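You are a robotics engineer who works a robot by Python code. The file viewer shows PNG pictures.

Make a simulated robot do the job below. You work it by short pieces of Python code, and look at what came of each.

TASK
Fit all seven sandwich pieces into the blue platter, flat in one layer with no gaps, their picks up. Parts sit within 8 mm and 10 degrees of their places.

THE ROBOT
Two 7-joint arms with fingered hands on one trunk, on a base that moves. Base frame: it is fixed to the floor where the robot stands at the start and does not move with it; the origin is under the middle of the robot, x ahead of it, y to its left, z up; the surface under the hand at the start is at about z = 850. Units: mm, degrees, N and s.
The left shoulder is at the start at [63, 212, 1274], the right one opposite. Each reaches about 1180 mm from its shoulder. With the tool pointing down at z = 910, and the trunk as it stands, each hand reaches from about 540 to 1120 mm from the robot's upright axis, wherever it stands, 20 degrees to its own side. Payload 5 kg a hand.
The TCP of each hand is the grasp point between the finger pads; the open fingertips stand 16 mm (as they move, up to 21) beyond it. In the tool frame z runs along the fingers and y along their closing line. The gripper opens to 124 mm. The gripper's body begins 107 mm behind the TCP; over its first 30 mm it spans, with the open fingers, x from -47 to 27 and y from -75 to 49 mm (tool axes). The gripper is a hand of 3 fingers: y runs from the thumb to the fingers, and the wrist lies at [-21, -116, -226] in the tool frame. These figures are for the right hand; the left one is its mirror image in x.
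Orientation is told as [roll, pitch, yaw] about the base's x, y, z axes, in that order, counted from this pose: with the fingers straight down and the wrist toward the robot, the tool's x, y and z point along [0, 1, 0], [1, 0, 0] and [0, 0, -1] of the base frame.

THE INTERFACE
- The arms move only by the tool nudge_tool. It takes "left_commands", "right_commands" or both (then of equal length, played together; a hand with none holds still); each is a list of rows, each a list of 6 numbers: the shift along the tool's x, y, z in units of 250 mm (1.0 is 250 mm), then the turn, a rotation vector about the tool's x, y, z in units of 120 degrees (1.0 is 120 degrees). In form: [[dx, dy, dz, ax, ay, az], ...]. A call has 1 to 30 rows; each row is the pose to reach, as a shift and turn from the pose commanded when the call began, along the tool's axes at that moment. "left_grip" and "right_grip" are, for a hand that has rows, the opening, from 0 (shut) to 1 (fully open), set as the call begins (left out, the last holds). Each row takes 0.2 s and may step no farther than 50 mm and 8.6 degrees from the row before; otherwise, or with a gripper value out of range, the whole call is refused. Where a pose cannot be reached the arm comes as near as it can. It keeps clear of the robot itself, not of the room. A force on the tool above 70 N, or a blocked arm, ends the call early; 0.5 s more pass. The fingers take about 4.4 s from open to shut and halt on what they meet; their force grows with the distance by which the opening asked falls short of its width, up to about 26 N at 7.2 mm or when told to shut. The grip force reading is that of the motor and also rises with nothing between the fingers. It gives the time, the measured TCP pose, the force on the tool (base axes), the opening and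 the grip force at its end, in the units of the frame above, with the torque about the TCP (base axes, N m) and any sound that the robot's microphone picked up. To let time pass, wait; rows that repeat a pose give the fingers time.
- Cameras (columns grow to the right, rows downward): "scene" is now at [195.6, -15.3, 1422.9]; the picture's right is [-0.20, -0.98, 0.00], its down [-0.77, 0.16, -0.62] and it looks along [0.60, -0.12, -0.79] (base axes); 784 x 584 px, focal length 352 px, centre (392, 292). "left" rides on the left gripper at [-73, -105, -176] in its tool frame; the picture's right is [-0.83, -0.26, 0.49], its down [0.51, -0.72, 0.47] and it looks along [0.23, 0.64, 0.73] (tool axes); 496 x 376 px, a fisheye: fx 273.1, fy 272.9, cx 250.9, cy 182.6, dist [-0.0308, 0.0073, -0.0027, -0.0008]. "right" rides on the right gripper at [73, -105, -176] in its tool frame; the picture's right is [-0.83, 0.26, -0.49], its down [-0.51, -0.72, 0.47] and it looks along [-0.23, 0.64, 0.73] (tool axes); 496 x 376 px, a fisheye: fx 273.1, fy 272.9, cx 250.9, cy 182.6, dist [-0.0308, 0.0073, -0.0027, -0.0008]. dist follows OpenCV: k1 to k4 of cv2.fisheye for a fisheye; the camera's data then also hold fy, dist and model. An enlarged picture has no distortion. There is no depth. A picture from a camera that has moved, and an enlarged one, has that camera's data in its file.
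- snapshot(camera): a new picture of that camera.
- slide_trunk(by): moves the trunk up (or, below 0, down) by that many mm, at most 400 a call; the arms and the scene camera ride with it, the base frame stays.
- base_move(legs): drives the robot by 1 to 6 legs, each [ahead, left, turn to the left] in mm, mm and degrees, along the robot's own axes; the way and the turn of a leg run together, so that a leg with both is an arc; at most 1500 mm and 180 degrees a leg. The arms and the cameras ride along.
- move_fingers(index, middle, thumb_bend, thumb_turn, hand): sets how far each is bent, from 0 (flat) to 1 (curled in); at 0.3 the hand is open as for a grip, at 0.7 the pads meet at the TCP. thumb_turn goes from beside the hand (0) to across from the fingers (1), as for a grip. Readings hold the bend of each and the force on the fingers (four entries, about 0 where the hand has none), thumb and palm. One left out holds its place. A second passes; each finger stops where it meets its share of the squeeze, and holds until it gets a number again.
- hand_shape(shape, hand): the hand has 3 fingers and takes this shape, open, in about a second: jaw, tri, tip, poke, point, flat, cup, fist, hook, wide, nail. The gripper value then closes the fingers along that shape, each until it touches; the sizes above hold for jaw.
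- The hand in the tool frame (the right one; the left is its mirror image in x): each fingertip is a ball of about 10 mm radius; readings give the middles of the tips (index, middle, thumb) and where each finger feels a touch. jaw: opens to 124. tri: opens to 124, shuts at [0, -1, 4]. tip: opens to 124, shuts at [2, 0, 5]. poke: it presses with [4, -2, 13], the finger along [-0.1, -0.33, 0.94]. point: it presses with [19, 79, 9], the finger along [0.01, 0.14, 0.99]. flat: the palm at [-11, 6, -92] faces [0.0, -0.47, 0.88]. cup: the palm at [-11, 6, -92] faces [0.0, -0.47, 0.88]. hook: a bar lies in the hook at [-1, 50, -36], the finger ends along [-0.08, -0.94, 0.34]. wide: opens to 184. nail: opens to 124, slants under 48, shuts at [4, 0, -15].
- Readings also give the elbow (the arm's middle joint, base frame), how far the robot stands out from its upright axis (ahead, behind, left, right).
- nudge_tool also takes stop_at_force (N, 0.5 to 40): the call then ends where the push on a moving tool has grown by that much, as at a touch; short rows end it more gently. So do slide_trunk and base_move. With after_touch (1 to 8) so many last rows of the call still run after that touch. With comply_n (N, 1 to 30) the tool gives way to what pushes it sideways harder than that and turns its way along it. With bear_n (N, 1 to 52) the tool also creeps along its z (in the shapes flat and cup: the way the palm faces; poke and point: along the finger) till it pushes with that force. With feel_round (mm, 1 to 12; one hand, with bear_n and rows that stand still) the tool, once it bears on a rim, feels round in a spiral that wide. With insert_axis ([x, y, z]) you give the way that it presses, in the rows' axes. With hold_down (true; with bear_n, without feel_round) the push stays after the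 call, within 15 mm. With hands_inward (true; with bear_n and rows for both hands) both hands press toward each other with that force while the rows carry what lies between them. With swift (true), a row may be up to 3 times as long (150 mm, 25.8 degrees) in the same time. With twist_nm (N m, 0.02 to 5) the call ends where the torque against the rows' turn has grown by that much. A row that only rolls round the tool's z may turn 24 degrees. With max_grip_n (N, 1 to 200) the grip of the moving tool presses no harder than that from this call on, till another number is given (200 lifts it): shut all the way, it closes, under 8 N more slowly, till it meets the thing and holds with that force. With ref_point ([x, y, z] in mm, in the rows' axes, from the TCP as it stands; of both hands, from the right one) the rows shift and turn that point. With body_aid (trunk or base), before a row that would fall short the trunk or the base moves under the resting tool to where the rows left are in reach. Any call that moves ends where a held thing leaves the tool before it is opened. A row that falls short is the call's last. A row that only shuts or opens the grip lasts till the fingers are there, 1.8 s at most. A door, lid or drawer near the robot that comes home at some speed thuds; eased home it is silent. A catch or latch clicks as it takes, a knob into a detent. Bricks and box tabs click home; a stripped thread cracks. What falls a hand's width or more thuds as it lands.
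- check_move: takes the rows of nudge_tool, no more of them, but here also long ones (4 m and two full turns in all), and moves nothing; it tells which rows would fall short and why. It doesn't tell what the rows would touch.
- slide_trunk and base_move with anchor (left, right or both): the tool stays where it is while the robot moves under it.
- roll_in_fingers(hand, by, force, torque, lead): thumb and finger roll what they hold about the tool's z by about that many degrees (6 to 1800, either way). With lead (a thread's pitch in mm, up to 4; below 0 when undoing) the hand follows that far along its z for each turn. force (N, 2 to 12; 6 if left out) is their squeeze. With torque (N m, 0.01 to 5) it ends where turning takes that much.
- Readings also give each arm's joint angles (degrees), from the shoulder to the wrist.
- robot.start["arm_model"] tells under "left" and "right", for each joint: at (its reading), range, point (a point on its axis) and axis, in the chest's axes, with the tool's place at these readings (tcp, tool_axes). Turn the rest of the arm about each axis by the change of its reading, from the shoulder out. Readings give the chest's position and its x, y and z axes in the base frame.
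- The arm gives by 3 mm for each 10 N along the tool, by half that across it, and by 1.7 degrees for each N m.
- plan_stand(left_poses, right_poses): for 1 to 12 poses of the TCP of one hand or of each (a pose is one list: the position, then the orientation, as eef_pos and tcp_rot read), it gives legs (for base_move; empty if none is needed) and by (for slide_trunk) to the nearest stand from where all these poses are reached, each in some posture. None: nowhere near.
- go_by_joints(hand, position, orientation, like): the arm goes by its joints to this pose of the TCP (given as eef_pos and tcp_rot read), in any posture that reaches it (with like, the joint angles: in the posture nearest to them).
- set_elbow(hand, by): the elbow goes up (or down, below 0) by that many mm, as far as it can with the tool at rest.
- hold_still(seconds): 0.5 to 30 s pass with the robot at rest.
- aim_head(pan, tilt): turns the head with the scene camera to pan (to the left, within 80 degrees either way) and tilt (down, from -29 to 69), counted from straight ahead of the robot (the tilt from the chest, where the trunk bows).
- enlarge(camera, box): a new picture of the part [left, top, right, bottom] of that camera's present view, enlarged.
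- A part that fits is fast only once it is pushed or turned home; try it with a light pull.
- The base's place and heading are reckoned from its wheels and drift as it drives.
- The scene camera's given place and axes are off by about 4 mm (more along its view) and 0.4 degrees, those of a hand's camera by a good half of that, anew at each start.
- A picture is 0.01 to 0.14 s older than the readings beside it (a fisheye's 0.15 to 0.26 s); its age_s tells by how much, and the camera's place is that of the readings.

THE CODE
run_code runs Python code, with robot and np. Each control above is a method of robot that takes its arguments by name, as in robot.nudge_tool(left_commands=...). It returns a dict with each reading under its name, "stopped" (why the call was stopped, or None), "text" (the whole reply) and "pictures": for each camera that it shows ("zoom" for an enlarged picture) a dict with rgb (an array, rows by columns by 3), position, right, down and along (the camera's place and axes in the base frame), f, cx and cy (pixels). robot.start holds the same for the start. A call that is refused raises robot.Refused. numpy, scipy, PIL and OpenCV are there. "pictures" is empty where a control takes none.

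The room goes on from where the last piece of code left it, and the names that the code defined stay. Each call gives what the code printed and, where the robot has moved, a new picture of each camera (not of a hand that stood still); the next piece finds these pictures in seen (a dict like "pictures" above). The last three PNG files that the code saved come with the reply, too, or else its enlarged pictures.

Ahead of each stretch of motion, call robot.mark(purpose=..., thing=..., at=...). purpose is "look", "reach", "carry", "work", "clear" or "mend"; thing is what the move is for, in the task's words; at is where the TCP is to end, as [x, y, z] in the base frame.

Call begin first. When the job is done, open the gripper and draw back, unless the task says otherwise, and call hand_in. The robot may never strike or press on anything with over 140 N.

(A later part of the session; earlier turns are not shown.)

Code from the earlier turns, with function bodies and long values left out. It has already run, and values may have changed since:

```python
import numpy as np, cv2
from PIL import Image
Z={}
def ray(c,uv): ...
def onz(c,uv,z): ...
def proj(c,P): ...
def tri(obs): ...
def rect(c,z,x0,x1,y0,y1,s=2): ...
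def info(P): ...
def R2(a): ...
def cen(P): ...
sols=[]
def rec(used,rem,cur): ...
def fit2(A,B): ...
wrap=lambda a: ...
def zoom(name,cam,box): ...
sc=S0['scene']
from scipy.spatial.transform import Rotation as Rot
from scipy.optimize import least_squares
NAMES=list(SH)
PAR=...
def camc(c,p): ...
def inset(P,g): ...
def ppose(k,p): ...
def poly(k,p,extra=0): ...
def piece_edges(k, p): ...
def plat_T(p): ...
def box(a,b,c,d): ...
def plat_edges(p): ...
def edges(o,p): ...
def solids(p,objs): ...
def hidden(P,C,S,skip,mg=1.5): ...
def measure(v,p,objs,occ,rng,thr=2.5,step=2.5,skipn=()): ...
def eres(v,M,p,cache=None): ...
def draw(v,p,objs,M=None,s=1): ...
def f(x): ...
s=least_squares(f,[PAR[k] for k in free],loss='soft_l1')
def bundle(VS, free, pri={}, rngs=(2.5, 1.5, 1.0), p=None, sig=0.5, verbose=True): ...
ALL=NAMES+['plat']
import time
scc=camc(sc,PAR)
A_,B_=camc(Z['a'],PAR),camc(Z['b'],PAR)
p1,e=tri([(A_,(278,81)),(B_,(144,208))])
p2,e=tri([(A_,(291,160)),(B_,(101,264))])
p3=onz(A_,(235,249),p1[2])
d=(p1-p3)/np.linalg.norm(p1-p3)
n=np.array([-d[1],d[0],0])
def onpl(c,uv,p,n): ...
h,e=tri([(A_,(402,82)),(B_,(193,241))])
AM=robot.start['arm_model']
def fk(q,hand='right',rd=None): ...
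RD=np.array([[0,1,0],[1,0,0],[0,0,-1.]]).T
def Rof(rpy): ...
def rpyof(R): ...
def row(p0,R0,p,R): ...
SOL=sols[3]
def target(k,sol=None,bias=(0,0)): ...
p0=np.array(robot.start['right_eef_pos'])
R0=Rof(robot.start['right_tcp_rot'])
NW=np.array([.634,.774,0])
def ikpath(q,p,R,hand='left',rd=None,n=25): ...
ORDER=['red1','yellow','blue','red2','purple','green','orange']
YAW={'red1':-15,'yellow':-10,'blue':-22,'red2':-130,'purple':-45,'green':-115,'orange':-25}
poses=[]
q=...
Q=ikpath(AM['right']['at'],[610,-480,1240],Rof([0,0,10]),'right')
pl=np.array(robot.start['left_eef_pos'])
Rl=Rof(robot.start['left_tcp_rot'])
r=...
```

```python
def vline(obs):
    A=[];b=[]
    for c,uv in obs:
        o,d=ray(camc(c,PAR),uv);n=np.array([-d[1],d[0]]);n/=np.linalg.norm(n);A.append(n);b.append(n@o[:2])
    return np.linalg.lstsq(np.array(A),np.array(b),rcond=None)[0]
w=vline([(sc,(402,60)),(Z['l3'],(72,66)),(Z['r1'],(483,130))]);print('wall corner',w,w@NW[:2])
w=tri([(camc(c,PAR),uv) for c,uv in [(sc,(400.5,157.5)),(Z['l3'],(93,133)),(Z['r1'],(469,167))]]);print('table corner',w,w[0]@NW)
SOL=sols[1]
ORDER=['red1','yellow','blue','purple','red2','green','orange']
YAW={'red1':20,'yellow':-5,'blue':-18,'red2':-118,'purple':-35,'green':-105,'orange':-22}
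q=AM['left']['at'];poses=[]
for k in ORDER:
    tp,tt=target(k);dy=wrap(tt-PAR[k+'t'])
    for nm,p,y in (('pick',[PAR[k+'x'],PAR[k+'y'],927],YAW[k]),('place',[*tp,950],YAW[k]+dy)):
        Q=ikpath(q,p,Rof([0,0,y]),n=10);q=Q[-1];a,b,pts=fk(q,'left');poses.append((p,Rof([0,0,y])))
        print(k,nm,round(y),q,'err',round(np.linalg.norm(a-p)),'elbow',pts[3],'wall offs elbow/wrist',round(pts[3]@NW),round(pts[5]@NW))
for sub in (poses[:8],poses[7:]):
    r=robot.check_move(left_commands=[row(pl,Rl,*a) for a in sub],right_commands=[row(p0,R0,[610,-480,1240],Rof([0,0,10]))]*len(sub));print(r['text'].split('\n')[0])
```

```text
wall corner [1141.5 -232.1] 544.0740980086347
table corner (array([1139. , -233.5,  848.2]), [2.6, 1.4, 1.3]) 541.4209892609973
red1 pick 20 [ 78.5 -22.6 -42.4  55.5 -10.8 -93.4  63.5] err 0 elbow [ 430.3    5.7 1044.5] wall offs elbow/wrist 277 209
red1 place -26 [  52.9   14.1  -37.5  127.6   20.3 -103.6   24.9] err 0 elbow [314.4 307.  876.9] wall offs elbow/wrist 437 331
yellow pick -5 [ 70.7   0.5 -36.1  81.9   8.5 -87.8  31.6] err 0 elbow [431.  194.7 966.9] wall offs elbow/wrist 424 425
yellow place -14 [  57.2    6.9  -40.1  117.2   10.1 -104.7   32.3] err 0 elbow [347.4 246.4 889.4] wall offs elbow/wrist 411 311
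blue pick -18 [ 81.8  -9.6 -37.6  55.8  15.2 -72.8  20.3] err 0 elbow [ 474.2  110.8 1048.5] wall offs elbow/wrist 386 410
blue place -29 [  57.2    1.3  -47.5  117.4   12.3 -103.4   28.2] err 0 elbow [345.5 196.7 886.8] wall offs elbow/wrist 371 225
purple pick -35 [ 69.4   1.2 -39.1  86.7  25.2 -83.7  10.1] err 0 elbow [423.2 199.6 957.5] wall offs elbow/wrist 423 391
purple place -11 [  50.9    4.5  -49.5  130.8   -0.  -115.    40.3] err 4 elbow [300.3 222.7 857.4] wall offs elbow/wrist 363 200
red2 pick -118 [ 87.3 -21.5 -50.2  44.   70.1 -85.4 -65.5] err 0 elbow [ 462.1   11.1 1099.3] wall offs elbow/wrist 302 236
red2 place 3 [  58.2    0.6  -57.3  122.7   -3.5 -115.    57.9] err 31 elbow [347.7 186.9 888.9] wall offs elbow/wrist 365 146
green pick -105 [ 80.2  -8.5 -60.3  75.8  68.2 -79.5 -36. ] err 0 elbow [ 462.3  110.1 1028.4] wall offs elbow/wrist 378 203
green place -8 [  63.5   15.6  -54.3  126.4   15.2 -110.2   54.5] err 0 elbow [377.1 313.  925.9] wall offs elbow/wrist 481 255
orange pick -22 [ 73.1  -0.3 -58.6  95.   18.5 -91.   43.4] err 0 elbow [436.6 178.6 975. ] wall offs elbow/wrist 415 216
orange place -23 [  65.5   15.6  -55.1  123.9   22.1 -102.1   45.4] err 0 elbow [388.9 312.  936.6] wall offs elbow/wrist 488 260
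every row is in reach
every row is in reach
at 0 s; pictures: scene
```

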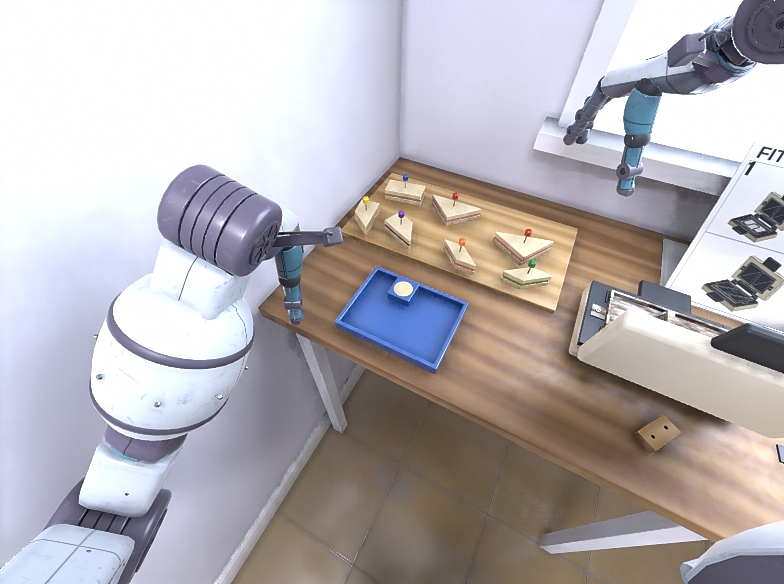

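```python
LAST=robot.start;LOG=[]
def pose(hand='left',rd=None):
    rd=rd or LAST;return np.array(rd[hand+'_eef_pos'],float),Rof(rd[hand+'_tcp_rot'])
def bez(C,n=400):
    C=np.array(C,float);t=np.linspace(0,1,n)[:,None,None];P=np.repeat(C[None],n,0)
    while P.shape[1]>1: P=P[:,:-1]*(1-t)+P[:,1:]*t
    return P[:,0]
def plan(P,Ra,Rb,n=None,vmax=42,wmax=7.5,win=(0,1),ramp=0.3):
    # P dense polyline; eased in and out; turn spread over the window of its length
    L=np.r_[0,np.cumsum(np.linalg.norm(np.diff(P,axis=0),axis=1))];rv=Rot.from_matrix(Rb@Ra.T).as_rotvec()
    tt=np.linspace(0,1,1001);v=np.sin(np.pi/2*np.minimum(1,np.minimum(tt,1-tt)/ramp))**1.3;S=np.r_[0,np.cumsum(v[1:]+v[:-1])];S/=S[-1]
    for m in ([n] if n else range(3,31)):
        s=np.interp(np.arange(m+1)/m,tt,S);a=np.clip((s-win[0])/(win[1]-win[0]),0,1)
        if np.diff(s).max()*L[-1]<=vmax and np.diff(a).max()*np.degrees(np.linalg.norm(rv))<=wmax: break
    return [(np.array([np.interp(x*L[-1],L,P[:,i]) for i in range(3)]),Rot.from_rotvec(rv*b).as_matrix()@Ra) for x,b in zip(s[1:],a[1:])]
def show(r):
    global LAST;LAST=r;LOG.append({k:v for k,v in r.items() if k!='pictures'})
    print('t',r['t'],'stopped',r['stopped'],{k[5:]:r[k] for k in r if k.startswith('left_') and k not in('left_shape',)},'elbow offs',round(np.array(r['left_elbow'])@NW),'chest',r['chest position'],{k:r[k] for k in r if k not in robot.start and not k.startswith(('left_','right_'))})
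    return r
def run(pl_,**kw):
    p,R=pose();return show(robot.nudge_tool(left_commands=[row(p,R,*a) for a in pl_],**kw))
HEAD=np.array([4,1.5,4.5]);GH=29.5
def grasp_pose(k,yaw):
    R=Rof([0,0,yaw]);_,t=ppose(k,PAR);return t+[0,0,GH]-R@HEAD,R
YAW['red1']=15
pg,Rg=grasp_pose('red1',15);ph=pg+[0,0,35];p,R=pose()
pl_=plan(bez([p,p+[30,-170,15],ph+[-40,50,55],ph]),R,Rg,n=17)
pr,Rr=pose('right');pr_=plan(bez([pr,[610,-480,1240]]),Rr,Rof([0,0,10]),n=8);pr_+=[pr_[-1]]*(len(pl_)-8)
print(robot.check_move(left_commands=[row(p,R,*a) for a in pl_],right_commands=[row(pr,Rr,*a) for a in pr_])['text'])
robot.mark(purpose='reach',thing='red triangle sandwich piece (its pick)',at=pg.tolist())
r=run(pl_,left_grip=0.27,right_commands=[row(pr,Rr,*a) for a in pr_]);print(ph,r['right_eef_pos'],r['right_tcp_rot'],r['right_elbow'],r['right_joint angles'])
q=AM['left']['at']
for a in pl_: q=ikpath(q,*a,n=1)[-1]
print('model',q,fk(q,'left')[2][3])
```

```text
every row is in reach
left fingertips at the last pose, as now bent (base frame): [[901.0, -290.0, 959.0], [894.0, -266.0, 958.0], [760.0, -318.0, 960.0]]
right fingertips at the last pose, as now bent (base frame): [[680.0, -459.0, 1236.0], [685.0, -483.0, 1235.0], [540.0, -493.0, 1238.0]]
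t 1.3 stopped stopped in row 4 (left hand): the arm was blocked (forearm on something outside); the commanded pose is now the measured one {'eef_pos': [602.5, 41.5, 980.3], 'tcp_rot': [0.4, 0.2, 0.7], 'wrist_force': [1.2, 0.3, 0.3], 'torque': [0.0, -0.02, 0.0], 'grip_width': 58.4, 'grasp_force': 0.1, 'bend': [0.52, 0.53, 0.49, 1.0], 'finger forces': [0.0, 0.0, 0.0, 0.0, 0.1, 0.0], 'fingertips': [[-7.5, 36.4, 5.2], [14.4, 36.5, 5.0], [0.3, -39.0, 3.5]], 'joint angles': [55.7, 17.7, -35.2, 130.0, 11.9, -115.3, 42.9], 'elbow': [330.3, 337.9, 895.8]} elbow offs 471 chest [44.9, 0.2, 1282.9] {"left joints allow a turn about the tool's z of": [250.0, 0.0], "right joints allow a turn about the tool's z of": [50.0, -20.0], 'the left forearm leant on something, up to 37 N': '', 'stops so far': 1, 'stopped in row 4 (left hand)': 'the arm was blocked (forearm on something outside); the commanded pose is now the measured one'}
[ 831.3 -300.2  961.8] [623.4, -444.1, 1152.3] [-0.3, -0.1, 2.5] [164.1, -670.6, 1187.5] [57.9, 75.6, -12.3, 119.8, -109.2, 83.4, -150.2]
model [ 80.4 -21.6 -42.8  58.3  -7.1 -94.2  59. ] [ 440.4   12.8 1054.9]
at 2 s; pictures: scene, right, left
```

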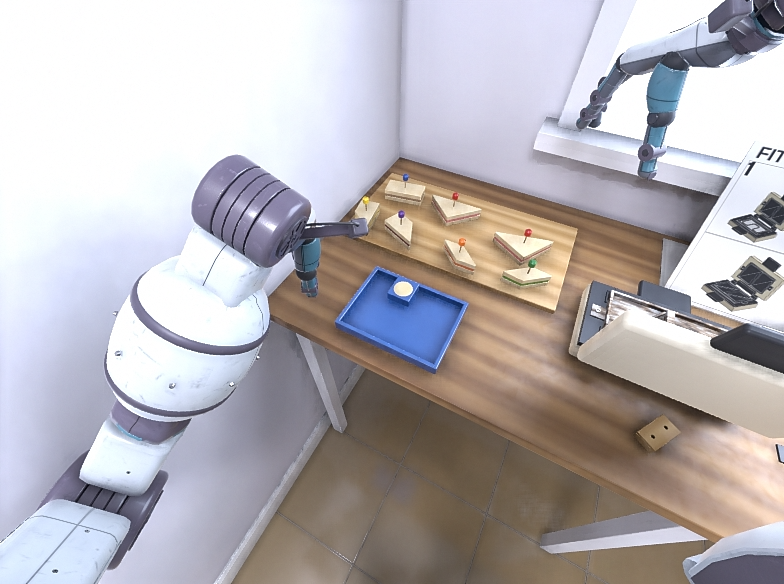

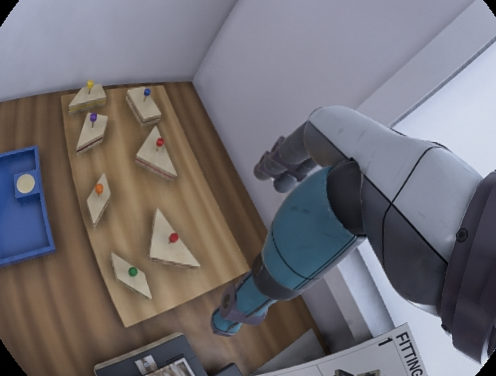

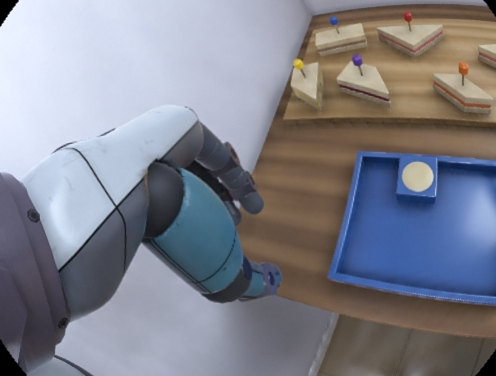

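```python
print(r['text'])
def swiv(q,hand='left',rd=None):
    pts=fk(q,hand,rd)[2];s,e,w=pts[1],pts[3],pts[5];a=(w-s)/np.linalg.norm(w-s);dn=np.array([0,0,-1.]);dn-=a*(dn@a);dn/=np.linalg.norm(dn);lf=np.cross(a,dn)*(1 if hand=='left' else -1)
    return np.degrees(np.arctan2((e-s)@lf,(e-s)@dn))
def iks(q,p,R,sw,hand='left',rd=None):
    def f(q):
        a,b,_=fk(q,hand,rd);return np.r_[p-a,300*Rot.from_matrix(R@b.T).as_rotvec(),5*(swiv(q,hand,rd)-sw)]
    return least_squares(f,q,method='lm').x
q0=np.array(AM['left']['at']);print('swivel start',swiv(q0),'now',swiv(r['left_joint angles']))
for i,a in enumerate(pl_[:9]):
    print(i+1,a[0],[(sw,round(qq[5],1),round(fk(qq,'left')[2][3]@NW)) for sw in (swiv(q0).round(1),30,40,50) for qq in [iks(q0,*a,sw)]])
qr=ikpath(AM['right']['at'],np.array(r['right_eef_pos'])+[1,.3,.2],Rof(r['right_tcp_rot']),'right')[-1]
print(qr,r['right_joint angles'],swiv(AM['right']['at'],'right'),swiv(qr,'right'),swiv(r['right_joint angles'],'right'))
print('table leg',onz(scc,(545,545),0),onz(scc,(340,430),0))
```

```text
t: 1.3
left_eef_pos: [602.5, 41.5, 980.3]
left_tcp_rot: [0.4, 0.2, 0.7]
left_wrist_force: [1.2, 0.3, 0.3]
left_torque: [0.0, -0.02, 0.0]
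left_grip_width: 58.4
left_grasp_force: 0.1
left_shape: jaw
left_bend: [0.52, 0.53, 0.49, 1.0]
left_finger forces: [0.0, 0.0, 0.0, 0.0, 0.1, 0.0]
left_fingertips: [[-7.5, 36.4, 5.2], [14.4, 36.5, 5.0], [0.3, -39.0, 3.5]]
left_joint angles: [55.7, 17.7, -35.2, 130.0, 11.9, -115.3, 42.9]
left_elbow: [330.3, 337.9, 895.8]
right_eef_pos: [623.4, -444.1, 1152.3]
right_tcp_rot: [-0.3, -0.1, 2.5]
right_wrist_force: [0.4, -0.1, 1.0]
right_torque: [0.03, -0.03, 0.0]
right_grip_width: 123.8
right_grasp_force: 0.1
right_shape: jaw
right_bend: [0.3, 0.3, 0.3, 0.97]
right_finger forces: [0.0, 0.0, 0.0, 0.0, 0.0, 0.1]
right_fingertips: [[8.5, 70.9, 3.8], [-16.7, 71.5, 5.3], [-0.4, -71.9, 1.5]]
right_joint angles: [57.9, 75.6, -12.3, 119.8, -109.2, 83.4, -150.2]
right_elbow: [164.1, -670.6, 1187.5]
left joints allow a turn about the tool's z of: [250.0, 0.0]
right joints allow a turn about the tool's z of: [50.0, -20.0]
the left forearm leant on something, up to 37 N
trunk travel left (down, up): [-466.0, 98.0]
robot x, y, heading: [2.0, 1.1, 0.2]
stands out: [720.0, 260.0, 424.0, 764.0]
chest position: [44.9, 0.2, 1282.9]
chest axes: [[0.9134, 0.0001, -0.407], [0.0, 1.0, 0.0002], [0.407, -0.0001, 0.9134]]
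head pan, tilt: [-11.6, 52.0]
stops so far: 1
stopped in row 4 (left hand): the arm was blocked (forearm on something outside); the commanded pose is now the measured one
swivel start 27.57261632217591 now 31.331543849887485
1 [599.1  65.3 977.2] [(np.float64(27.6), np.float64(-114.8), 453), (30, np.float64(-114.3), 468), (40, np.float64(-111.7), 523), (50, np.float64(-108.0), 572)]
2 [601.5  53.3 978.3] [(np.float64(27.6), np.float64(-115.2), 451), (30, np.float64(-114.8), 466), (40, np.float64(-112.3), 521), (50, np.float64(-108.7), 570)]
3 [606.9  32.2 980.3] [(np.float64(27.6), np.float64(-115.9), 447), (30, np.float64(-115.5), 461), (40, np.float64(-113.3), 517), (50, np.float64(-109.8), 566)]
4 [616.1   4.1 983. ] [(np.float64(27.6), np.float64(-116.5), 440), (30, np.float64(-116.2), 455), (40, np.float64(-114.2), 510), (50, np.float64(-111.0), 558)]
5 [629.1 -27.5 986.1] [(np.float64(27.6), np.float64(-116.8), 431), (30, np.float64(-116.5), 445), (40, np.float64(-114.8), 500), (50, np.float64(-111.8), 548)]
6 [644.6 -58.9 989.1] [(np.float64(27.6), np.float64(-116.5), 421), (30, np.float64(-116.4), 435), (40, np.float64(-114.9), 488), (50, np.float64(-112.1), 535)]
7 [662.  -89.3 991.7] [(np.float64(27.6), np.float64(-115.8), 410), (30, np.float64(-115.7), 424), (40, np.float64(-114.5), 476), (50, np.float64(-111.9), 521)]
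8 [ 680.9 -118.9  993.8] [(np.float64(27.6), np.float64(-114.7), 399), (30, np.float64(-114.7), 412), (40, np.float64(-113.6), 462), (50, np.float64(-111.2), 505)]
9 [ 701.2 -147.6  995.2] [(np.float64(27.6), np.float64(-113.2), 387), (30, np.float64(-113.2), 399), (40, np.float64(-112.3), 447), (50, np.float64(-110.1), 489)]
[  58.2   75.2  -12.4  119.7 -109.4   83.8 -150.4] [57.9, 75.6, -12.3, 119.8, -109.2, 83.4, -150.2] 68.40325780338198 66.90629647145587 67.31096126066528
table leg [ 157.7 -528.     0. ] [657.4  93.5   0. ]
at 2 s; pictures: none, as the robot has not moved
```

```python
def stand(dx=0,dy=0,h=0,dz=0):
    Rz=Rot.from_euler('z',h,degrees=True).as_matrix()
    return {'chest axes':(Rz@np.array(robot.start['chest axes']).T).T,'chest position':Rz@np.array(robot.start['chest position'])+[dx,dy,dz]}
def interval(p,yaw,rd=None):
    ok=[];q=np.array([60,0,-40,100,20,-90,10.]);q6=[]
    for sw in range(0,61,5):
        q=iks(q,np.array(p),Rof([0,0,yaw]),sw,rd=rd);a,_,pts=fk(q,'left',rd)
        if np.linalg.norm(a-p)<1 and q[1]>-21 and q[5]>-111 and 20<q[3]<140 and pts[3]@NW<445: ok.append(sw);q6.append(q[5])
    return f'{yaw}:{ok[0]}-{ok[-1]}({min(q6):.0f})' if ok else f'{yaw}:--'
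for rd in (None,stand(-30,-30,-20,0)):
    print('stand',rd and rd['chest position'])
    for k in ORDER:
        tp,tt=target(k);dy=wrap(tt-PAR[k+'t'])
        ys={'red1':(-15,0,15),'yellow':(-20,-10),'blue':(-30,-20),'purple':(-75,-60,-45),'red2':(-160,-145,-130),'green':(-140,-125,-110),'orange':(-40,-25)}[k]
        print(k,'pick',[interval([PAR[k+'x'],PAR[k+'y'],927],y,rd) for y in ys],'place',[interval([*tp,960],round(y+dy),rd) for y in ys])
```

```text
stand None
red1 pick ['-15:15-60(-81)', '0:20-60(-86)', '15:25-60(-92)'] place ['-61:10-25(-109)', '-46:5-25(-110)', '-31:0-25(-110)']
yellow pick ['-20:0-25(-86)', '-10:0-30(-87)'] place ['-29:0-25(-105)', '-19:0-30(-106)']
blue pick ['-30:0-45(-73)', '-20:0-45(-74)'] place ['-41:0-35(-106)', '-31:0-35(-106)']
purple pick ['-75:0-25(-96)', '-60:0-30(-92)', '-45:0-30(-90)'] place ['-51:5-30(-111)', '-36:10-30(-111)', '-21:--']
red2 pick ['-160:--', '-145:--', '-130:--'] place ['-39:0-35(-109)', '-24:0-35(-111)', '-9:--']
green pick ['-140:30-60(-101)', '-125:20-60(-99)', '-110:15-60(-96)'] place ['-43:0-25(-110)', '-28:0-30(-110)', '-13:0-0(-111)']
orange pick ['-40:0-40(-92)', '-25:0-45(-94)'] place ['-41:0-30(-109)', '-26:0-30(-109)']
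stand [  12.3  -45.1 1282.5]
red1 pick ['-15:0-55(-88)', '0:0-60(-93)', '15:0-60(-100)'] place ['-61:15-25(-110)', '-46:15-30(-109)', '-31:15-30(-110)']
yellow pick ['-20:0-25(-91)', '-10:0-30(-92)'] place ['-29:0-30(-110)', '-19:0-30(-110)']
blue pick ['-30:0-35(-82)', '-20:0-40(-82)'] place ['-41:0-35(-110)', '-31:0-35(-110)']
purple pick ['-75:0-25(-103)', '-60:0-30(-98)', '-45:0-30(-96)'] place ['-51:15-30(-111)', '-36:--', '-21:--']
red2 pick ['-160:35-60(-110)', '-145:15-60(-111)', '-130:0-60(-110)'] place ['-39:15-35(-111)', '-24:--', '-9:--']
green pick ['-140:20-60(-111)', '-125:10-60(-110)', '-110:0-55(-109)'] place ['-43:15-30(-109)', '-28:20-30(-110)', '-13:--']
orange pick ['-40:0-40(-98)', '-25:0-45(-98)'] place ['-41:10-30(-110)', '-26:20-35(-110)']
at 2 s; pictures: none, as the robot has not moved
```

```python
def fkj(q,hand,rd):
    m=AM[hand];R=np.eye(3);t=np.zeros(3);pts=[];ax=[]
    for i in range(7):
        a=np.array(m['axis'][i]);a=a/np.linalg.norm(a);p=np.array(m['point'][i]);pts.append(R@p+t);ax.append(R@a)
        Ri=cv2.Rodrigues(a*np.radians(q[i]-m['at'][i]))[0];t=t+R@(p-Ri@p);R=R@Ri
    C=np.array(rd['chest axes']).T;c=np.array(rd['chest position']);P=C@(R@m['tcp']+t)+c;pts=np.array(pts)@C.T+c;ax=np.array(ax)@C.T
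    return P,C@R@np.array(m['tool_axes']).T,pts,np.vstack([np.cross(ax,P-pts).T,ax.T])
def simq(q,pl_,rd=None,hand='left'):
    rd=rd or LAST;q=np.array(q,float);out=[]
    for p,R in pl_:
        for it in range(4):
            a,b,pts,J=fkj(q,hand,rd);dq=np.degrees(np.linalg.pinv(J)@np.r_[p-a,Rot.from_matrix(R@b.T).as_rotvec()]);q=q+dq*min(1,10/np.abs(dq).max())*(.5 if it==0 else 1)
        out.append(np.r_[q,pts[3]@NW,pts[5]@NW,(pts[5]*.7+pts[4]*.3)@NW])
    return np.array(out)
def summ(o): return f'q2min {o[:,1].min():.0f} q4 {o[:,3].min():.0f}..{o[:,3].max():.0f} q6min {o[:,5].min():.0f} elbow {o[:,7].max():.0f} wrist {o[:,8].max():.0f} bulge {o[:,9].max():.0f}'
def simjob(rd,sw,YAW,order,verbose=False):
    p=np.array([600,-120,1000.]);R=Rof([0,0,-20]);q=iks(np.array([60,0,-40,100,20,-90,10.]),p,R,sw,rd=rd);O=[]
    for k in order:
        tp,tt=target(k);dy=wrap(tt-PAR[k+'t'])
        for nm,p2,y in (('pick',[PAR[k+'x'],PAR[k+'y'],927],YAW[k]),('place',[*tp,975],YAW[k]+dy)):
            R2_=Rof([0,0,y]);o=simq(q,plan(bez([p,p2]),R,R2_,n=20),rd);q=o[-1,:7];p,R=np.array(p2),R2_;O.append(o)
            if verbose: print(' ',k,nm,round(y),summ(o),'sw',round(swiv(q,rd=rd)))
    return summ(np.vstack(O))
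YAW={'red1':0,'yellow':-12,'blue':-22,'red2':-120,'purple':-45,'green':-115,'orange':-25}
for st in [(0,0,0,90),(0,0,-15,90),(-20,-50,-15,0),(-20,-50,-15,90),(0,-80,-10,90),(0,-100,0,90),(-20,-100,-15,90),(-50,-80,-25,90),(-50,-100,-15,0)]:
    for sw in (15,31): print(st,sw,simjob(stand(*st),sw,YAW,ORDER))
```

```text
(0, 0, 0, 90) 15 q2min -25 q4 34..129 q6min -110 elbow 401 wrist 439 bulge 429
(0, 0, 0, 90) 31 q2min -23 q4 34..129 q6min -113 elbow 498 wrist 439 bulge 443
(0, 0, -15, 90) 15 q2min -8 q4 56..136 q6min -113 elbow 420 wrist 439 bulge 432
(0, 0, -15, 90) 31 q2min -2 q4 56..136 q6min -117 elbow 527 wrist 439 bulge 448
(-20, -50, -15, 0) 15 q2min -5 q4 65..141 q6min -124 elbow 380 wrist 439 bulge 427
(-20, -50, -15, 0) 31 q2min 1 q4 65..141 q6min -127 elbow 489 wrist 439 bulge 444
(-20, -50, -15, 90) 15 q2min -6 q4 60..138 q6min -111 elbow 378 wrist 439 bulge 424
(-20, -50, -15, 90) 31 q2min 2 q4 60..138 q6min -114 elbow 483 wrist 439 bulge 440
(0, -80, -10, 90) 15 q2min -8 q4 64..139 q6min -111 elbow 365 wrist 439 bulge 423
(0, -80, -10, 90) 31 q2min -0 q4 64..139 q6min -114 elbow 468 wrist 439 bulge 438
(0, -100, 0, 90) 15 q2min -14 q4 56..136 q6min -109 elbow 342 wrist 439 bulge 419
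(0, -100, 0, 90) 31 q2min -9 q4 56..136 q6min -111 elbow 438 wrist 439 bulge 433
(-20, -100, -15, 90) 15 q2min -3 q4 67..141 q6min -110 elbow 342 wrist 439 bulge 419
(-20, -100, -15, 90) 31 q2min 5 q4 67..141 q6min -113 elbow 446 wrist 439 bulge 434
(-50, -80, -25, 90) 15 q2min 2 q4 68..141 q6min -110 elbow 340 wrist 439 bulge 418
(-50, -80, -25, 90) 31 q2min 10 q4 68..141 q6min -113 elbow 444 wrist 439 bulge 434
(-50, -100, -15, 0) 15 q2min -2 q4 65..141 q6min -122 elbow 341 wrist 439 bulge 420
(-50, -100, -15, 0) 31 q2min 5 q4 65..141 q6min -123 elbow 441 wrist 439 bulge 435
at 2 s; pictures: none, as the robot has not moved
```

```python
robot.mark(purpose='mend',thing='left elbow, away from the wall',at=LAST['left_eef_pos'])
r=show(robot.set_elbow(hand='left',by=-42));print(swiv(r['left_joint angles'],rd=r))
if r['stopped'] is None and np.array(r['left_elbow'])@NW<430:
    robot.mark(purpose='mend',thing='left arm, room for the wrist',at=(np.array(LAST['left_eef_pos'])+[0,0,90]).tolist())
    r=show(robot.slide_trunk(by=90));print(r['text'])
    sw=swiv(r['left_joint angles'],rd=r);print(sw,simjob(r,sw,YAW,ORDER,True))
```

```text
t 2.5 stopped None {'eef_pos': [602.3, 41.7, 980.0], 'tcp_rot': [0.2, 0.2, 0.6], 'wrist_force': [-0.4, -0.4, -0.1], 'torque': [0.0, -0.01, 0.0], 'grip_width': 34.9, 'grasp_force': 0.1, 'bend': [0.59, 0.59, 0.59, 1.0], 'finger forces': [0.1, 0.0, 0.0, 0.0, 0.1, 0.0], 'fingertips': [[-8.2, 26.0, 4.7], [15.7, 26.4, 3.8], [-0.3, -27.0, 3.0]], 'joint angles': [55.6, 17.7, -35.1, 130.0, 11.9, -115.2, 42.9], 'elbow': [327.9, 340.8, 898.0]} elbow offs 472 chest [44.8, 0.3, 1282.9] {'left hand out of reach, approached as far as the arm can': 'row 1', 'stops so far': 1}
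31.275382940228727
at 3 s; pictures: scene, left
```

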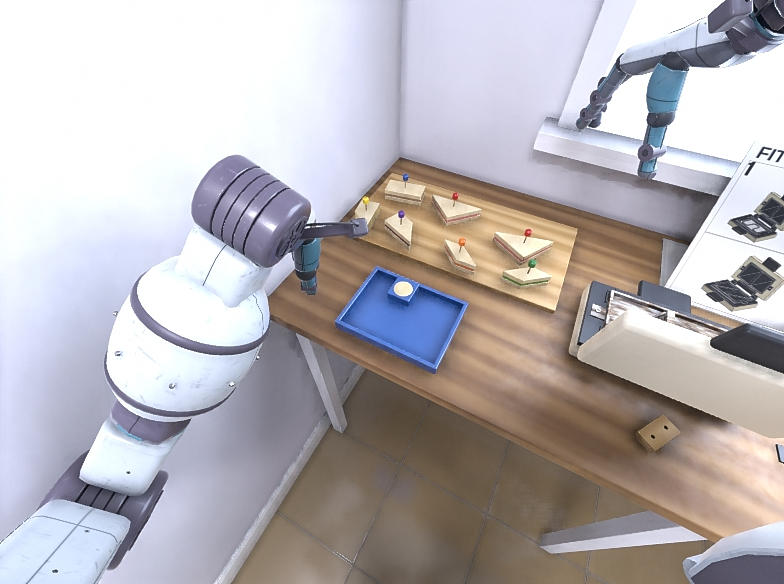

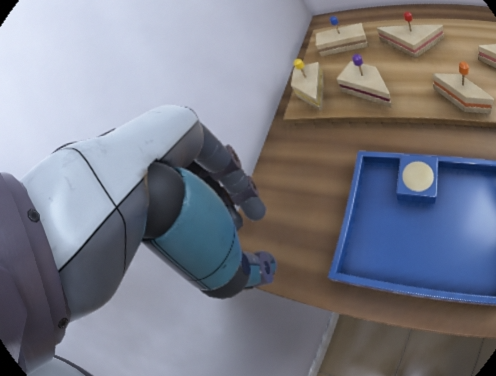

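```python
robot.mark(purpose='mend',thing='left elbow, away from the wall',at=(np.array(LAST['left_eef_pos'])+[0,-100,0]).tolist())
r=show(robot.base_move(legs=[[0,-100,0]]));print(r['robot x, y, heading'])
if r['stopped'] is None and np.array(r['left_elbow'])@NW<430:
    robot.mark(purpose='mend',thing='left arm, room for the wrist',at=LAST['left_eef_pos'])
    r=show(robot.slide_trunk(by=90,anchor='left'));print(r['text'])
    sw=swiv(r['left_joint angles'],rd=r);print(sw,simjob(r,sw,YAW,ORDER,True))
```

```text
t 4.5 stopped None {'eef_pos': [603.0, -58.0, 979.4], 'tcp_rot': [0.3, 0.2, 0.5], 'wrist_force': [0.4, 0.5, -1.1], 'torque': [0.01, 0.02, -0.02], 'grip_width': 34.1, 'grasp_force': 0.0, 'bend': [0.59, 0.59, 0.6, 1.0], 'finger forces': [0.0, 0.0, 0.1, 0.0, 0.1, 0.0], 'fingertips': [[-8.2, 26.0, 4.7], [15.7, 26.4, 3.8], [0.2, -27.6, 2.7]], 'joint angles': [55.6, 17.7, -35.1, 130.0, 11.9, -115.2, 42.9], 'elbow': [331.4, 238.7, 895.0]} elbow offs 395 chest [45.8, -100.7, 1281.9] {'stops so far': 1}
[2.0, -98.1, -0.3]
t 6.7 stopped None {'eef_pos': [602.6, -57.3, 977.9], 'tcp_rot': [0.3, 0.3, 0.6], 'wrist_force': [0.0, 0.2, 0.1], 'torque': [-0.01, -0.01, 0.01], 'grip_width': 34.1, 'grasp_force': 0.1, 'bend': [0.59, 0.59, 0.6, 1.0], 'finger forces': [0.0, 0.0, 0.0, 0.0, 0.0, 0.0], 'fingertips': [[-8.2, 26.0, 4.7], [14.5, 27.7, 4.8], [0.2, -27.6, 2.7]], 'joint angles': [37.3, 21.9, -39.6, 119.4, 10.9, -99.2, 45.3], 'elbow': [254.2, 267.0, 988.7]} elbow offs 368 chest [-8.4, -100.4, 1376.4] {'stops so far': 1}
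t: 6.7
left_eef_pos: [602.6, -57.3, 977.9]
left_tcp_rot: [0.3, 0.3, 0.6]
left_wrist_force: [0.0, 0.2, 0.1]
left_torque: [-0.01, -0.01, 0.01]
left_grip_width: 34.1
left_grasp_force: 0.1
left_shape: jaw
left_bend: [0.59, 0.59, 0.6, 1.0]
left_finger forces: [0.0, 0.0, 0.0, 0.0, 0.0, 0.0]
left_fingertips: [[-8.2, 26.0, 4.7], [14.5, 27.7, 4.8], [0.2, -27.6, 2.7]]
left_joint angles: [37.3, 21.9, -39.6, 119.4, 10.9, -99.2, 45.3]
left_elbow: [254.2, 267.0, 988.7]
right_eef_pos: [625.0, -544.6, 1240.4]
right_tcp_rot: [0.0, -0.2, 2.4]
right_wrist_force: [0.5, 0.2, 0.1]
right_torque: [0.02, -0.01, -0.02]
right_grip_width: 123.8
right_grasp_force: 0.0
right_shape: jaw
right_bend: [0.3, 0.3, 0.3, 0.97]
right_finger forces: [0.0, 0.1, 0.0, 0.1, 0.0, 0.0]
right_fingertips: [[8.5, 70.9, 3.8], [-16.7, 71.5, 5.3], [-0.4, -71.9, 1.5]]
right_joint angles: [57.0, 72.7, -28.7, 113.0, -111.3, 81.0, -151.5]
right_elbow: [150.5, -761.7, 1289.1]
trunk travel left (down, up): [-556.0, 8.0]
robot x, y, heading: [2.0, -98.1, -0.3]
stands out: [720.0, 260.0, 458.0, 754.0]
chest position: [-8.4, -100.4, 1376.4]
chest axes: [[0.9885, -0.0016, -0.1511], [0.0016, 1.0, 0.0], [0.1511, -0.0003, 0.9885]]
head pan, tilt: [-11.6, 52.0]
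stops so far: 1
  red1 pick 0 q2min -8 q4 60..118 q6min -93 elbow 370 wrist 269 bulge 293 sw 30
  red1 place -46 q2min -8 q4 61..118 q6min -81 elbow 431 wrist 371 bulge 389 sw 47
  yellow pick -12 q2min 11 q4 73..118 q6min -78 elbow 431 wrist 439 bulge 430 sw 36
  yellow place -21 q2min 11 q4 73..112 q6min -86 elbow 389 wrist 438 bulge 430 sw 39
  blue pick -22 q2min -2 q4 44..112 q6min -86 elbow 389 wrist 418 bulge 403 sw 35
  blue place -33 q2min -2 q4 45..115 q6min -88 elbow 358 wrist 417 bulge 403 sw 36
  purple pick -45 q2min 13 q4 76..115 q6min -88 elbow 383 wrist 412 bulge 410 sw 39
  purple place -21 q2min 13 q4 77..129 q6min -95 elbow 386 wrist 411 bulge 410 sw 36
  red2 pick -120 q2min -14 q4 39..129 q6min -94 elbow 374 wrist 258 bulge 283 sw 43
  red2 place 1 q2min -13 q4 40..123 q6min -107 elbow 359 wrist 245 bulge 267 sw 32
  green pick -115 q2min -1 q4 70..123 q6min -107 elbow 366 wrist 218 bulge 251 sw 46
  green place -18 q2min -1 q4 70..123 q6min -90 elbow 409 wrist 275 bulge 306 sw 44
  orange pick -25 q2min 8 q4 92..123 q6min -90 elbow 406 wrist 275 bulge 306 sw 39
  orange place -26 q2min 9 q4 93..120 q6min -87 elbow 405 wrist 266 bulge 298 sw 44
36.0453192256944 q2min -14 q4 39..129 q6min -107 elbow 431 wrist 439 bulge 430
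at 7 s; pictures: scene, right, left
```

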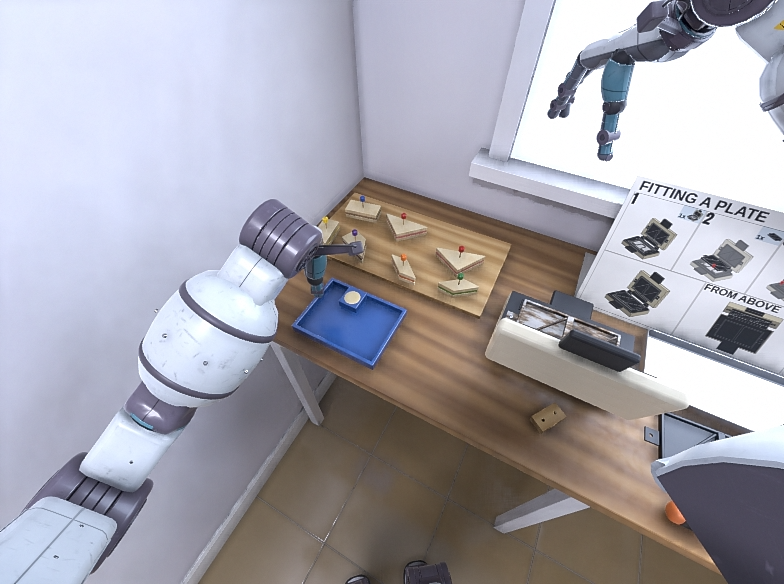

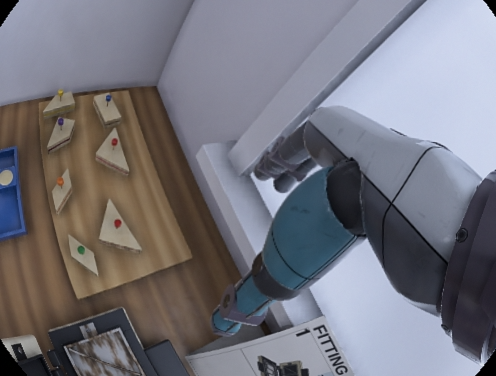

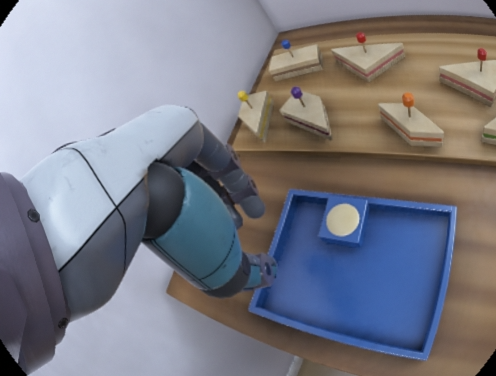

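```python
SHOTS=[];LASTEX={}
def hand_caps():
    p,R=pose();tp=np.array(LAST['left_fingertips']);W=lambda a:p+R@np.array(a,float);C=[]
    for t in tp[:2]:
        k=[t[0],max(t[1]+8,32),-55];C+=[(W(t),W(k),14),(W(k),W([t[0],25,-110]),17)]
    k=[0,min(tp[2][1]-12,-38),-50];C+=[(W(tp[2]),W(k),15),(W(k),W([0,-48,-105]),23),(W([5,-10,-125]),W([21,-116,-226]),48)]
    C+=[(W([21,-116,-226]),np.array(LAST['left_elbow']),75),(W([-73,-105,-176]),W([0,-105,-200]),16)]
    return C
def obj_pts(o,p):
    return np.vstack([np.c_[np.vstack([Q,Q]),np.repeat([z0,z1],len(Q))]@R.T+t for _,R,t,Q,z0,z1 in solids(p,[o])])
def shot(cam,objs):
    s=robot.snapshot(camera=cam)['pictures'][cam];ex='e%d_'%len(SHOTS);s.update(cam=cam,ex=ex)
    for i in range(6): PAR[ex+str(i)]=LASTEX.get(cam,np.zeros(6))[i]
    c=camc(s,PAR);H,W=s['rgb'].shape[:2];V=[];caps=hand_caps()
    if cam=='left': caps=caps[:6]
    for o in objs:
        P=obj_pts(o,PAR);uv=proj(c,P);lo=np.maximum(uv.min(0)-6,0);hi=np.minimum(uv.max(0)+6,[W,H]);m=uv.mean(0)
        if (hi-lo).min()<20 or (o!='plat' and not(0<m[0]<W and 0<m[1]<H)): continue
        if cam=='left' and m[0]<215 and 105<m[1]<330 and o!='plat': continue
        bs=[[*lo,*hi]]
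        if o=='plat' and cam=='left':
            lo[0]=max(lo[0],150);m=(lo+hi)/2;bs=[[lo[0],lo[1],m[0],m[1]],[m[0],lo[1],hi[0],m[1]],[lo[0],m[1],m[0],hi[1]],[m[0],m[1],hi[0],hi[1]]] if (hi-lo).min()>120 else bs
        for b in bs:
            v=robot.enlarge(camera=cam,box=[int(round(x)) for x in b])['pictures']['zoom'];v.update(cam=cam,ex=ex,caps=caps);V.append((v,[o],ALL))
    S={'cam':cam,'ex':ex,'full':s,'V':V,'rd':LOG[-1]};SHOTS.append(S);return S
def exk(S): return [S['ex']+str(i) for i in range(6)]
def expri(S): return {k:(PAR[k],s) for k,s in zip(exk(S),[3,3,3,.4,.4,.4])}
def locate(S,rngs=(5,3,1.5,1)):
    S['M']=bundle(S['V'],exk(S),expri(S),rngs);LASTEX[S['cam']]=np.array([PAR[k] for k in exk(S)])
def sheet(S,name,objs=None,maxn=6):
    ims=[cv2.resize(draw(v[0],PAR,v[1],M),(int(496*v[0]['rgb'].shape[1]/v[0]['rgb'].shape[0]),496)) for v,M in zip(S['V'],S['M']) if objs is None or v[1][0] in objs][:maxn]
    if len(ims)>3:
        while len(ims)%3: ims.append(ims[0]*0)
        im=np.vstack([np.hstack(ims[i:i+3]) for i in range(0,len(ims),3)])
    else: im=np.hstack(ims)
    Image.fromarray(im).save(name)
Sl=shot('left',ALL);locate(Sl);Ss=shot('scene',ALL);locate(Ss);Sr=shot('right',ALL);locate(Sr)
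sheet(Sl,'o1.png',['plat','red1','purple']);sheet(Ss,'o2.png',['plat','red1'])
```

```text
e0_0=-2.25±0.10, e0_1=0.14±0.13, e0_2=0.39±0.11, e0_3=-0.20±0.02, e0_4=0.09±0.02, e0_5=0.12±0.01
[(135, 0.05), (154, 0.06), (142, 0.05), (174, 0.04), (219, 0.03), (180, 0.04), (111, 0.05), (90, 0.08), (61, 0.08), (74, 0.04)]
e1_0=-0.10±0.18, e1_1=-0.11±0.35, e1_2=-1.18±0.32, e1_3=-0.04±0.02, e1_4=-0.01±0.02, e1_5=0.07±0.01
[(30, 0.04), (97, 0.03), (120, 0.04), (141, 0.03), (171, 0.07), (183, 0.04), (198, 0.04), (445, 0.04)]
e2_0=-1.78±0.25, e2_1=-0.87±0.29, e2_2=-0.47±0.27, e2_3=-0.07±0.03, e2_4=0.11±0.03, e2_5=0.18±0.01
[(151, 0.03), (140, 0.05), (116, 0.08), (70, 0.05), (143, 0.05), (182, 0.02), (135, 0.02), (307, 0.06)]
at 7 s; pictures: o1.png, o2.png
```

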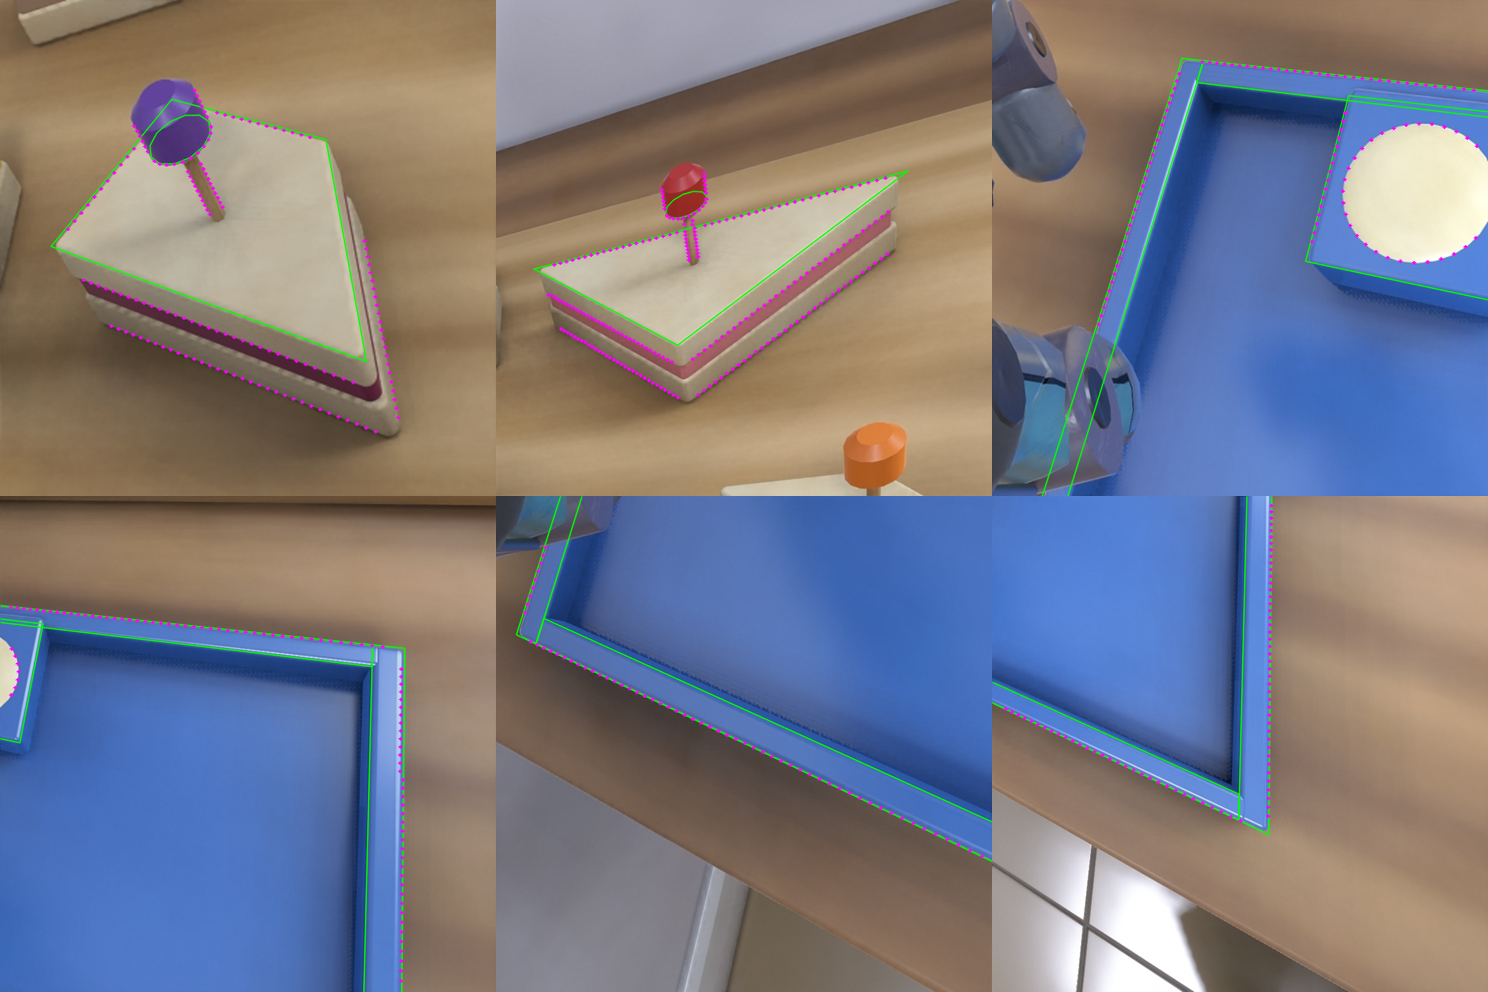

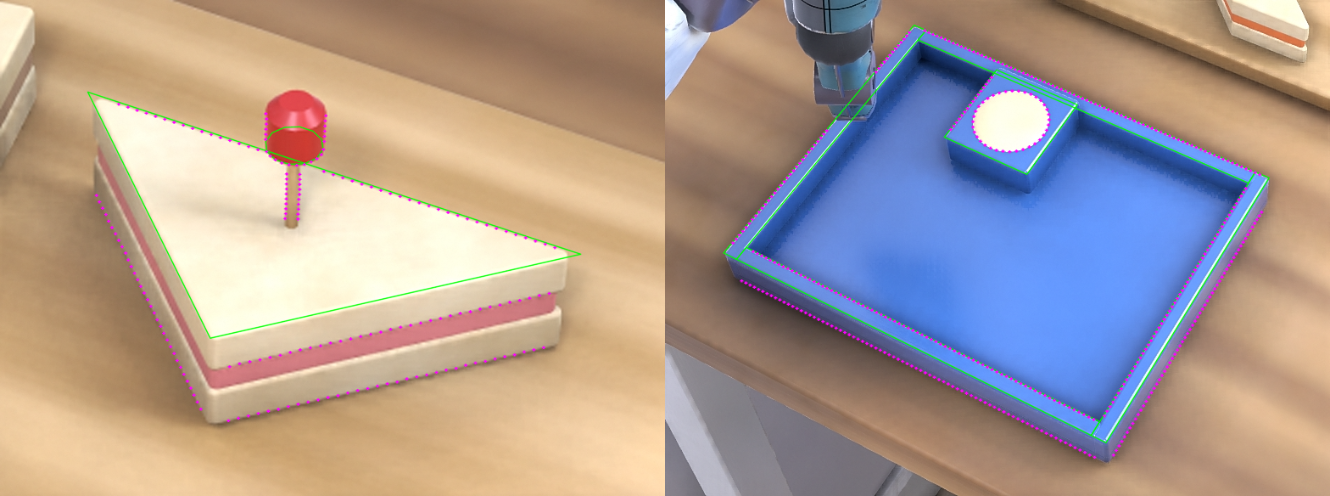

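```python
def run(pl_,emax=440,**kw):
    p,R=pose();a,b,_,_=fkj(LAST['left_joint angles'],'left',LAST)
    o=simq(LAST['left_joint angles'],[(x+a-p,y) for x,y in pl_]);print('rows',len(pl_),'sim',summ(o),'end',o[-1,:8])
    assert o[:,5].min()>-112 and o[:,7].max()<emax and o[:,1].min()>-22 and o[:,3].max()<142 and o[:,3].min()>15,'margin'
    return show(robot.nudge_tool(left_commands=[row(p,R,*a) for a in pl_],**kw))
YAW['red1']=10
pg,Rg=grasp_pose('red1',10);pg+=[1.5,0,0];ph=pg+[0,0,33];p,R=pose()
robot.mark(purpose='reach',thing='red triangle sandwich piece (its pick)',at=pg.tolist())
r=run(plan(bez([p,ph+[-45,45,45],ph]),R,Rg));print(ph)
if r['stopped'] is None:
    Sl=shot('left',NAMES);locate(Sl);sheet(Sl,'o1.png')
```

```text
rows 11 sim q2min -10 q4 59..119 q6min -99 elbow 367 wrist 278 bulge 300 end [ 61.5 -10.3 -45.7  59.1   0.4 -82.1  54.3 252.3]
t 9.4 stopped None {'eef_pos': [833.6, -300.8, 961.9], 'tcp_rot': [0.0, 0.0, 9.7], 'wrist_force': [0.4, 0.7, 0.9], 'torque': [-0.01, 0.03, -0.01], 'grip_width': 34.1, 'grasp_force': 0.0, 'bend': [0.59, 0.59, 0.6, 1.0], 'finger forces': [0.0, 0.1, 0.0, 0.0, 0.1, 0.1], 'fingertips': [[-8.2, 26.0, 4.7], [14.5, 27.7, 4.8], [0.2, -27.6, 2.7]], 'joint angles': [69.2, -4.9, -61.9, 58.9, 16.0, -80.6, 63.9], 'elbow': [432.8, 37.1, 1155.6]} elbow offs 303 chest [-8.9, -100.0, 1376.6] {"left joints allow a turn about the tool's z of": [100.0, -50.0], 'stops so far': 1}
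[ 832.4 -300.2  959.8]
e3_0=2.50±1.75, e3_1=0.49±1.74, e3_2=1.29±2.65, e3_3=-0.16±0.34, e3_4=-0.33±0.34, e3_5=0.04±0.36
[(24, 0.23)]
at 9 s; pictures: scene, left, o1.png
```

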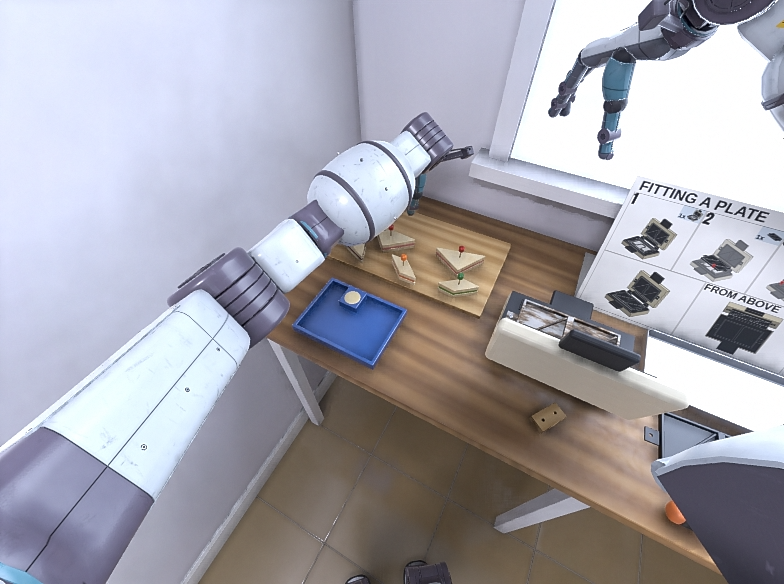

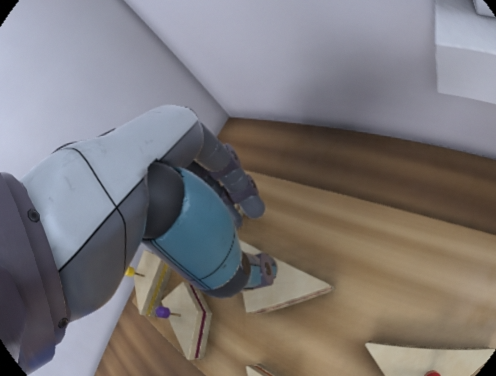

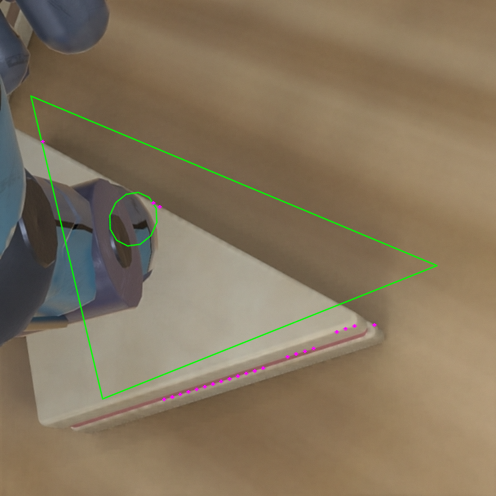

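```python
np.set_printoptions(precision=3)
def meta(v): return {a:b for a,b in v.items() if a in('position','right','down','along','f','cx','cy','age_s')}
print(meta(Sl['full']));print(meta(Sl['V'][0][0]));print(meta(seen['left']));print(meta(r['pictures']['left']))
np.set_printoptions(precision=1)
time.sleep(0.5)
rr=robot.snapshot(camera='left');print(rr['text']);s=rr['pictures']['left'];s['cam']='left';print(meta(s))
a=dict(r['pictures']['left'],cam='left')
Image.fromarray(np.hstack([draw(a,PAR,ALL,s=1.5),draw(s,PAR,ALL,s=1.5)])).save('o1.png')
print('swivel',swiv(LAST['left_joint angles'],rd=LAST))
Ss=shot('scene',['red1','red2','orange','green','plat']);locate(Ss);sheet(Ss,'o2.png',['red1','red2'])
```

```text
{'position': array([ 745.1, -390.7, 1139.2]), 'right': array([-0.118, -0.862, -0.492]), 'down': array([-0.797,  0.378, -0.47 ]), 'along': array([ 0.592,  0.337, -0.732]), 'f': 273.1, 'cx': 250.9, 'cy': 182.6, 'age_s': 0.232}
{'position': array([ 745.1, -390.7, 1139.2]), 'right': array([-0.118, -0.862, -0.492]), 'down': array([-0.797,  0.378, -0.47 ]), 'along': array([ 0.592,  0.337, -0.732]), 'f': 963.7, 'cx': 57.1, 'cy': -76.1, 'age_s': 0.232}
{'position': array([ 745.1, -390.7, 1139.2]), 'right': array([-0.118, -0.862, -0.492]), 'down': array([-0.797,  0.378, -0.47 ]), 'along': array([ 0.592,  0.337, -0.732]), 'f': 273.1, 'cx': 250.9, 'cy': 182.6, 'age_s': 0.232}
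Traceback (most recent call last):
  File "code22", line 4, in <module>
    print(meta(Sl['full']));print(meta(Sl['V'][0][0]));print(meta(seen['left']));print(meta(r['pictures']['left']))
                                                                                            ~~~~~~~~~~~~~^^^^^^^^
KeyError: 'left'
at 9 s; pictures: none, as the robot has not moved
```

```python
np.set_printoptions(precision=1)
time.sleep(0.5)
rr=robot.snapshot(camera='left');print(rr['text']);s=rr['pictures']['left'];s['cam']='left';print(meta(s))
Image.fromarray(np.hstack([draw(Sl['full'],PAR,ALL,s=1.5),draw(s,PAR,ALL,s=1.5)])).save('o1.png')
print('swivel',swiv(LAST['left_joint angles'],rd=LAST))
Ss=shot('scene',['red1','red2','orange','green','plat']);locate(Ss);sheet(Ss,'o2.png',['red1','red2'])
```

```text
taken
{'position': array([ 745.1, -390.7, 1139.2]), 'right': array([-0.1, -0.9, -0.5]), 'down': array([-0.8,  0.4, -0.5]), 'along': array([ 0.6,  0.3, -0.7]), 'f': 273.1, 'cx': 250.9, 'cy': 182.6, 'age_s': 0.232}
swivel 50.11238849226754
e4_0=0.49±0.59, e4_1=0.31±0.64, e4_2=-1.32±0.63, e4_3=-0.06±0.04, e4_4=0.02±0.06, e4_5=0.04±0.03
[(6, 0.34), (198, 0.02), (120, 0.08), (142, 0.03), (418, 0.04)]
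at 9 s; pictures: o1.png, o2.png
```

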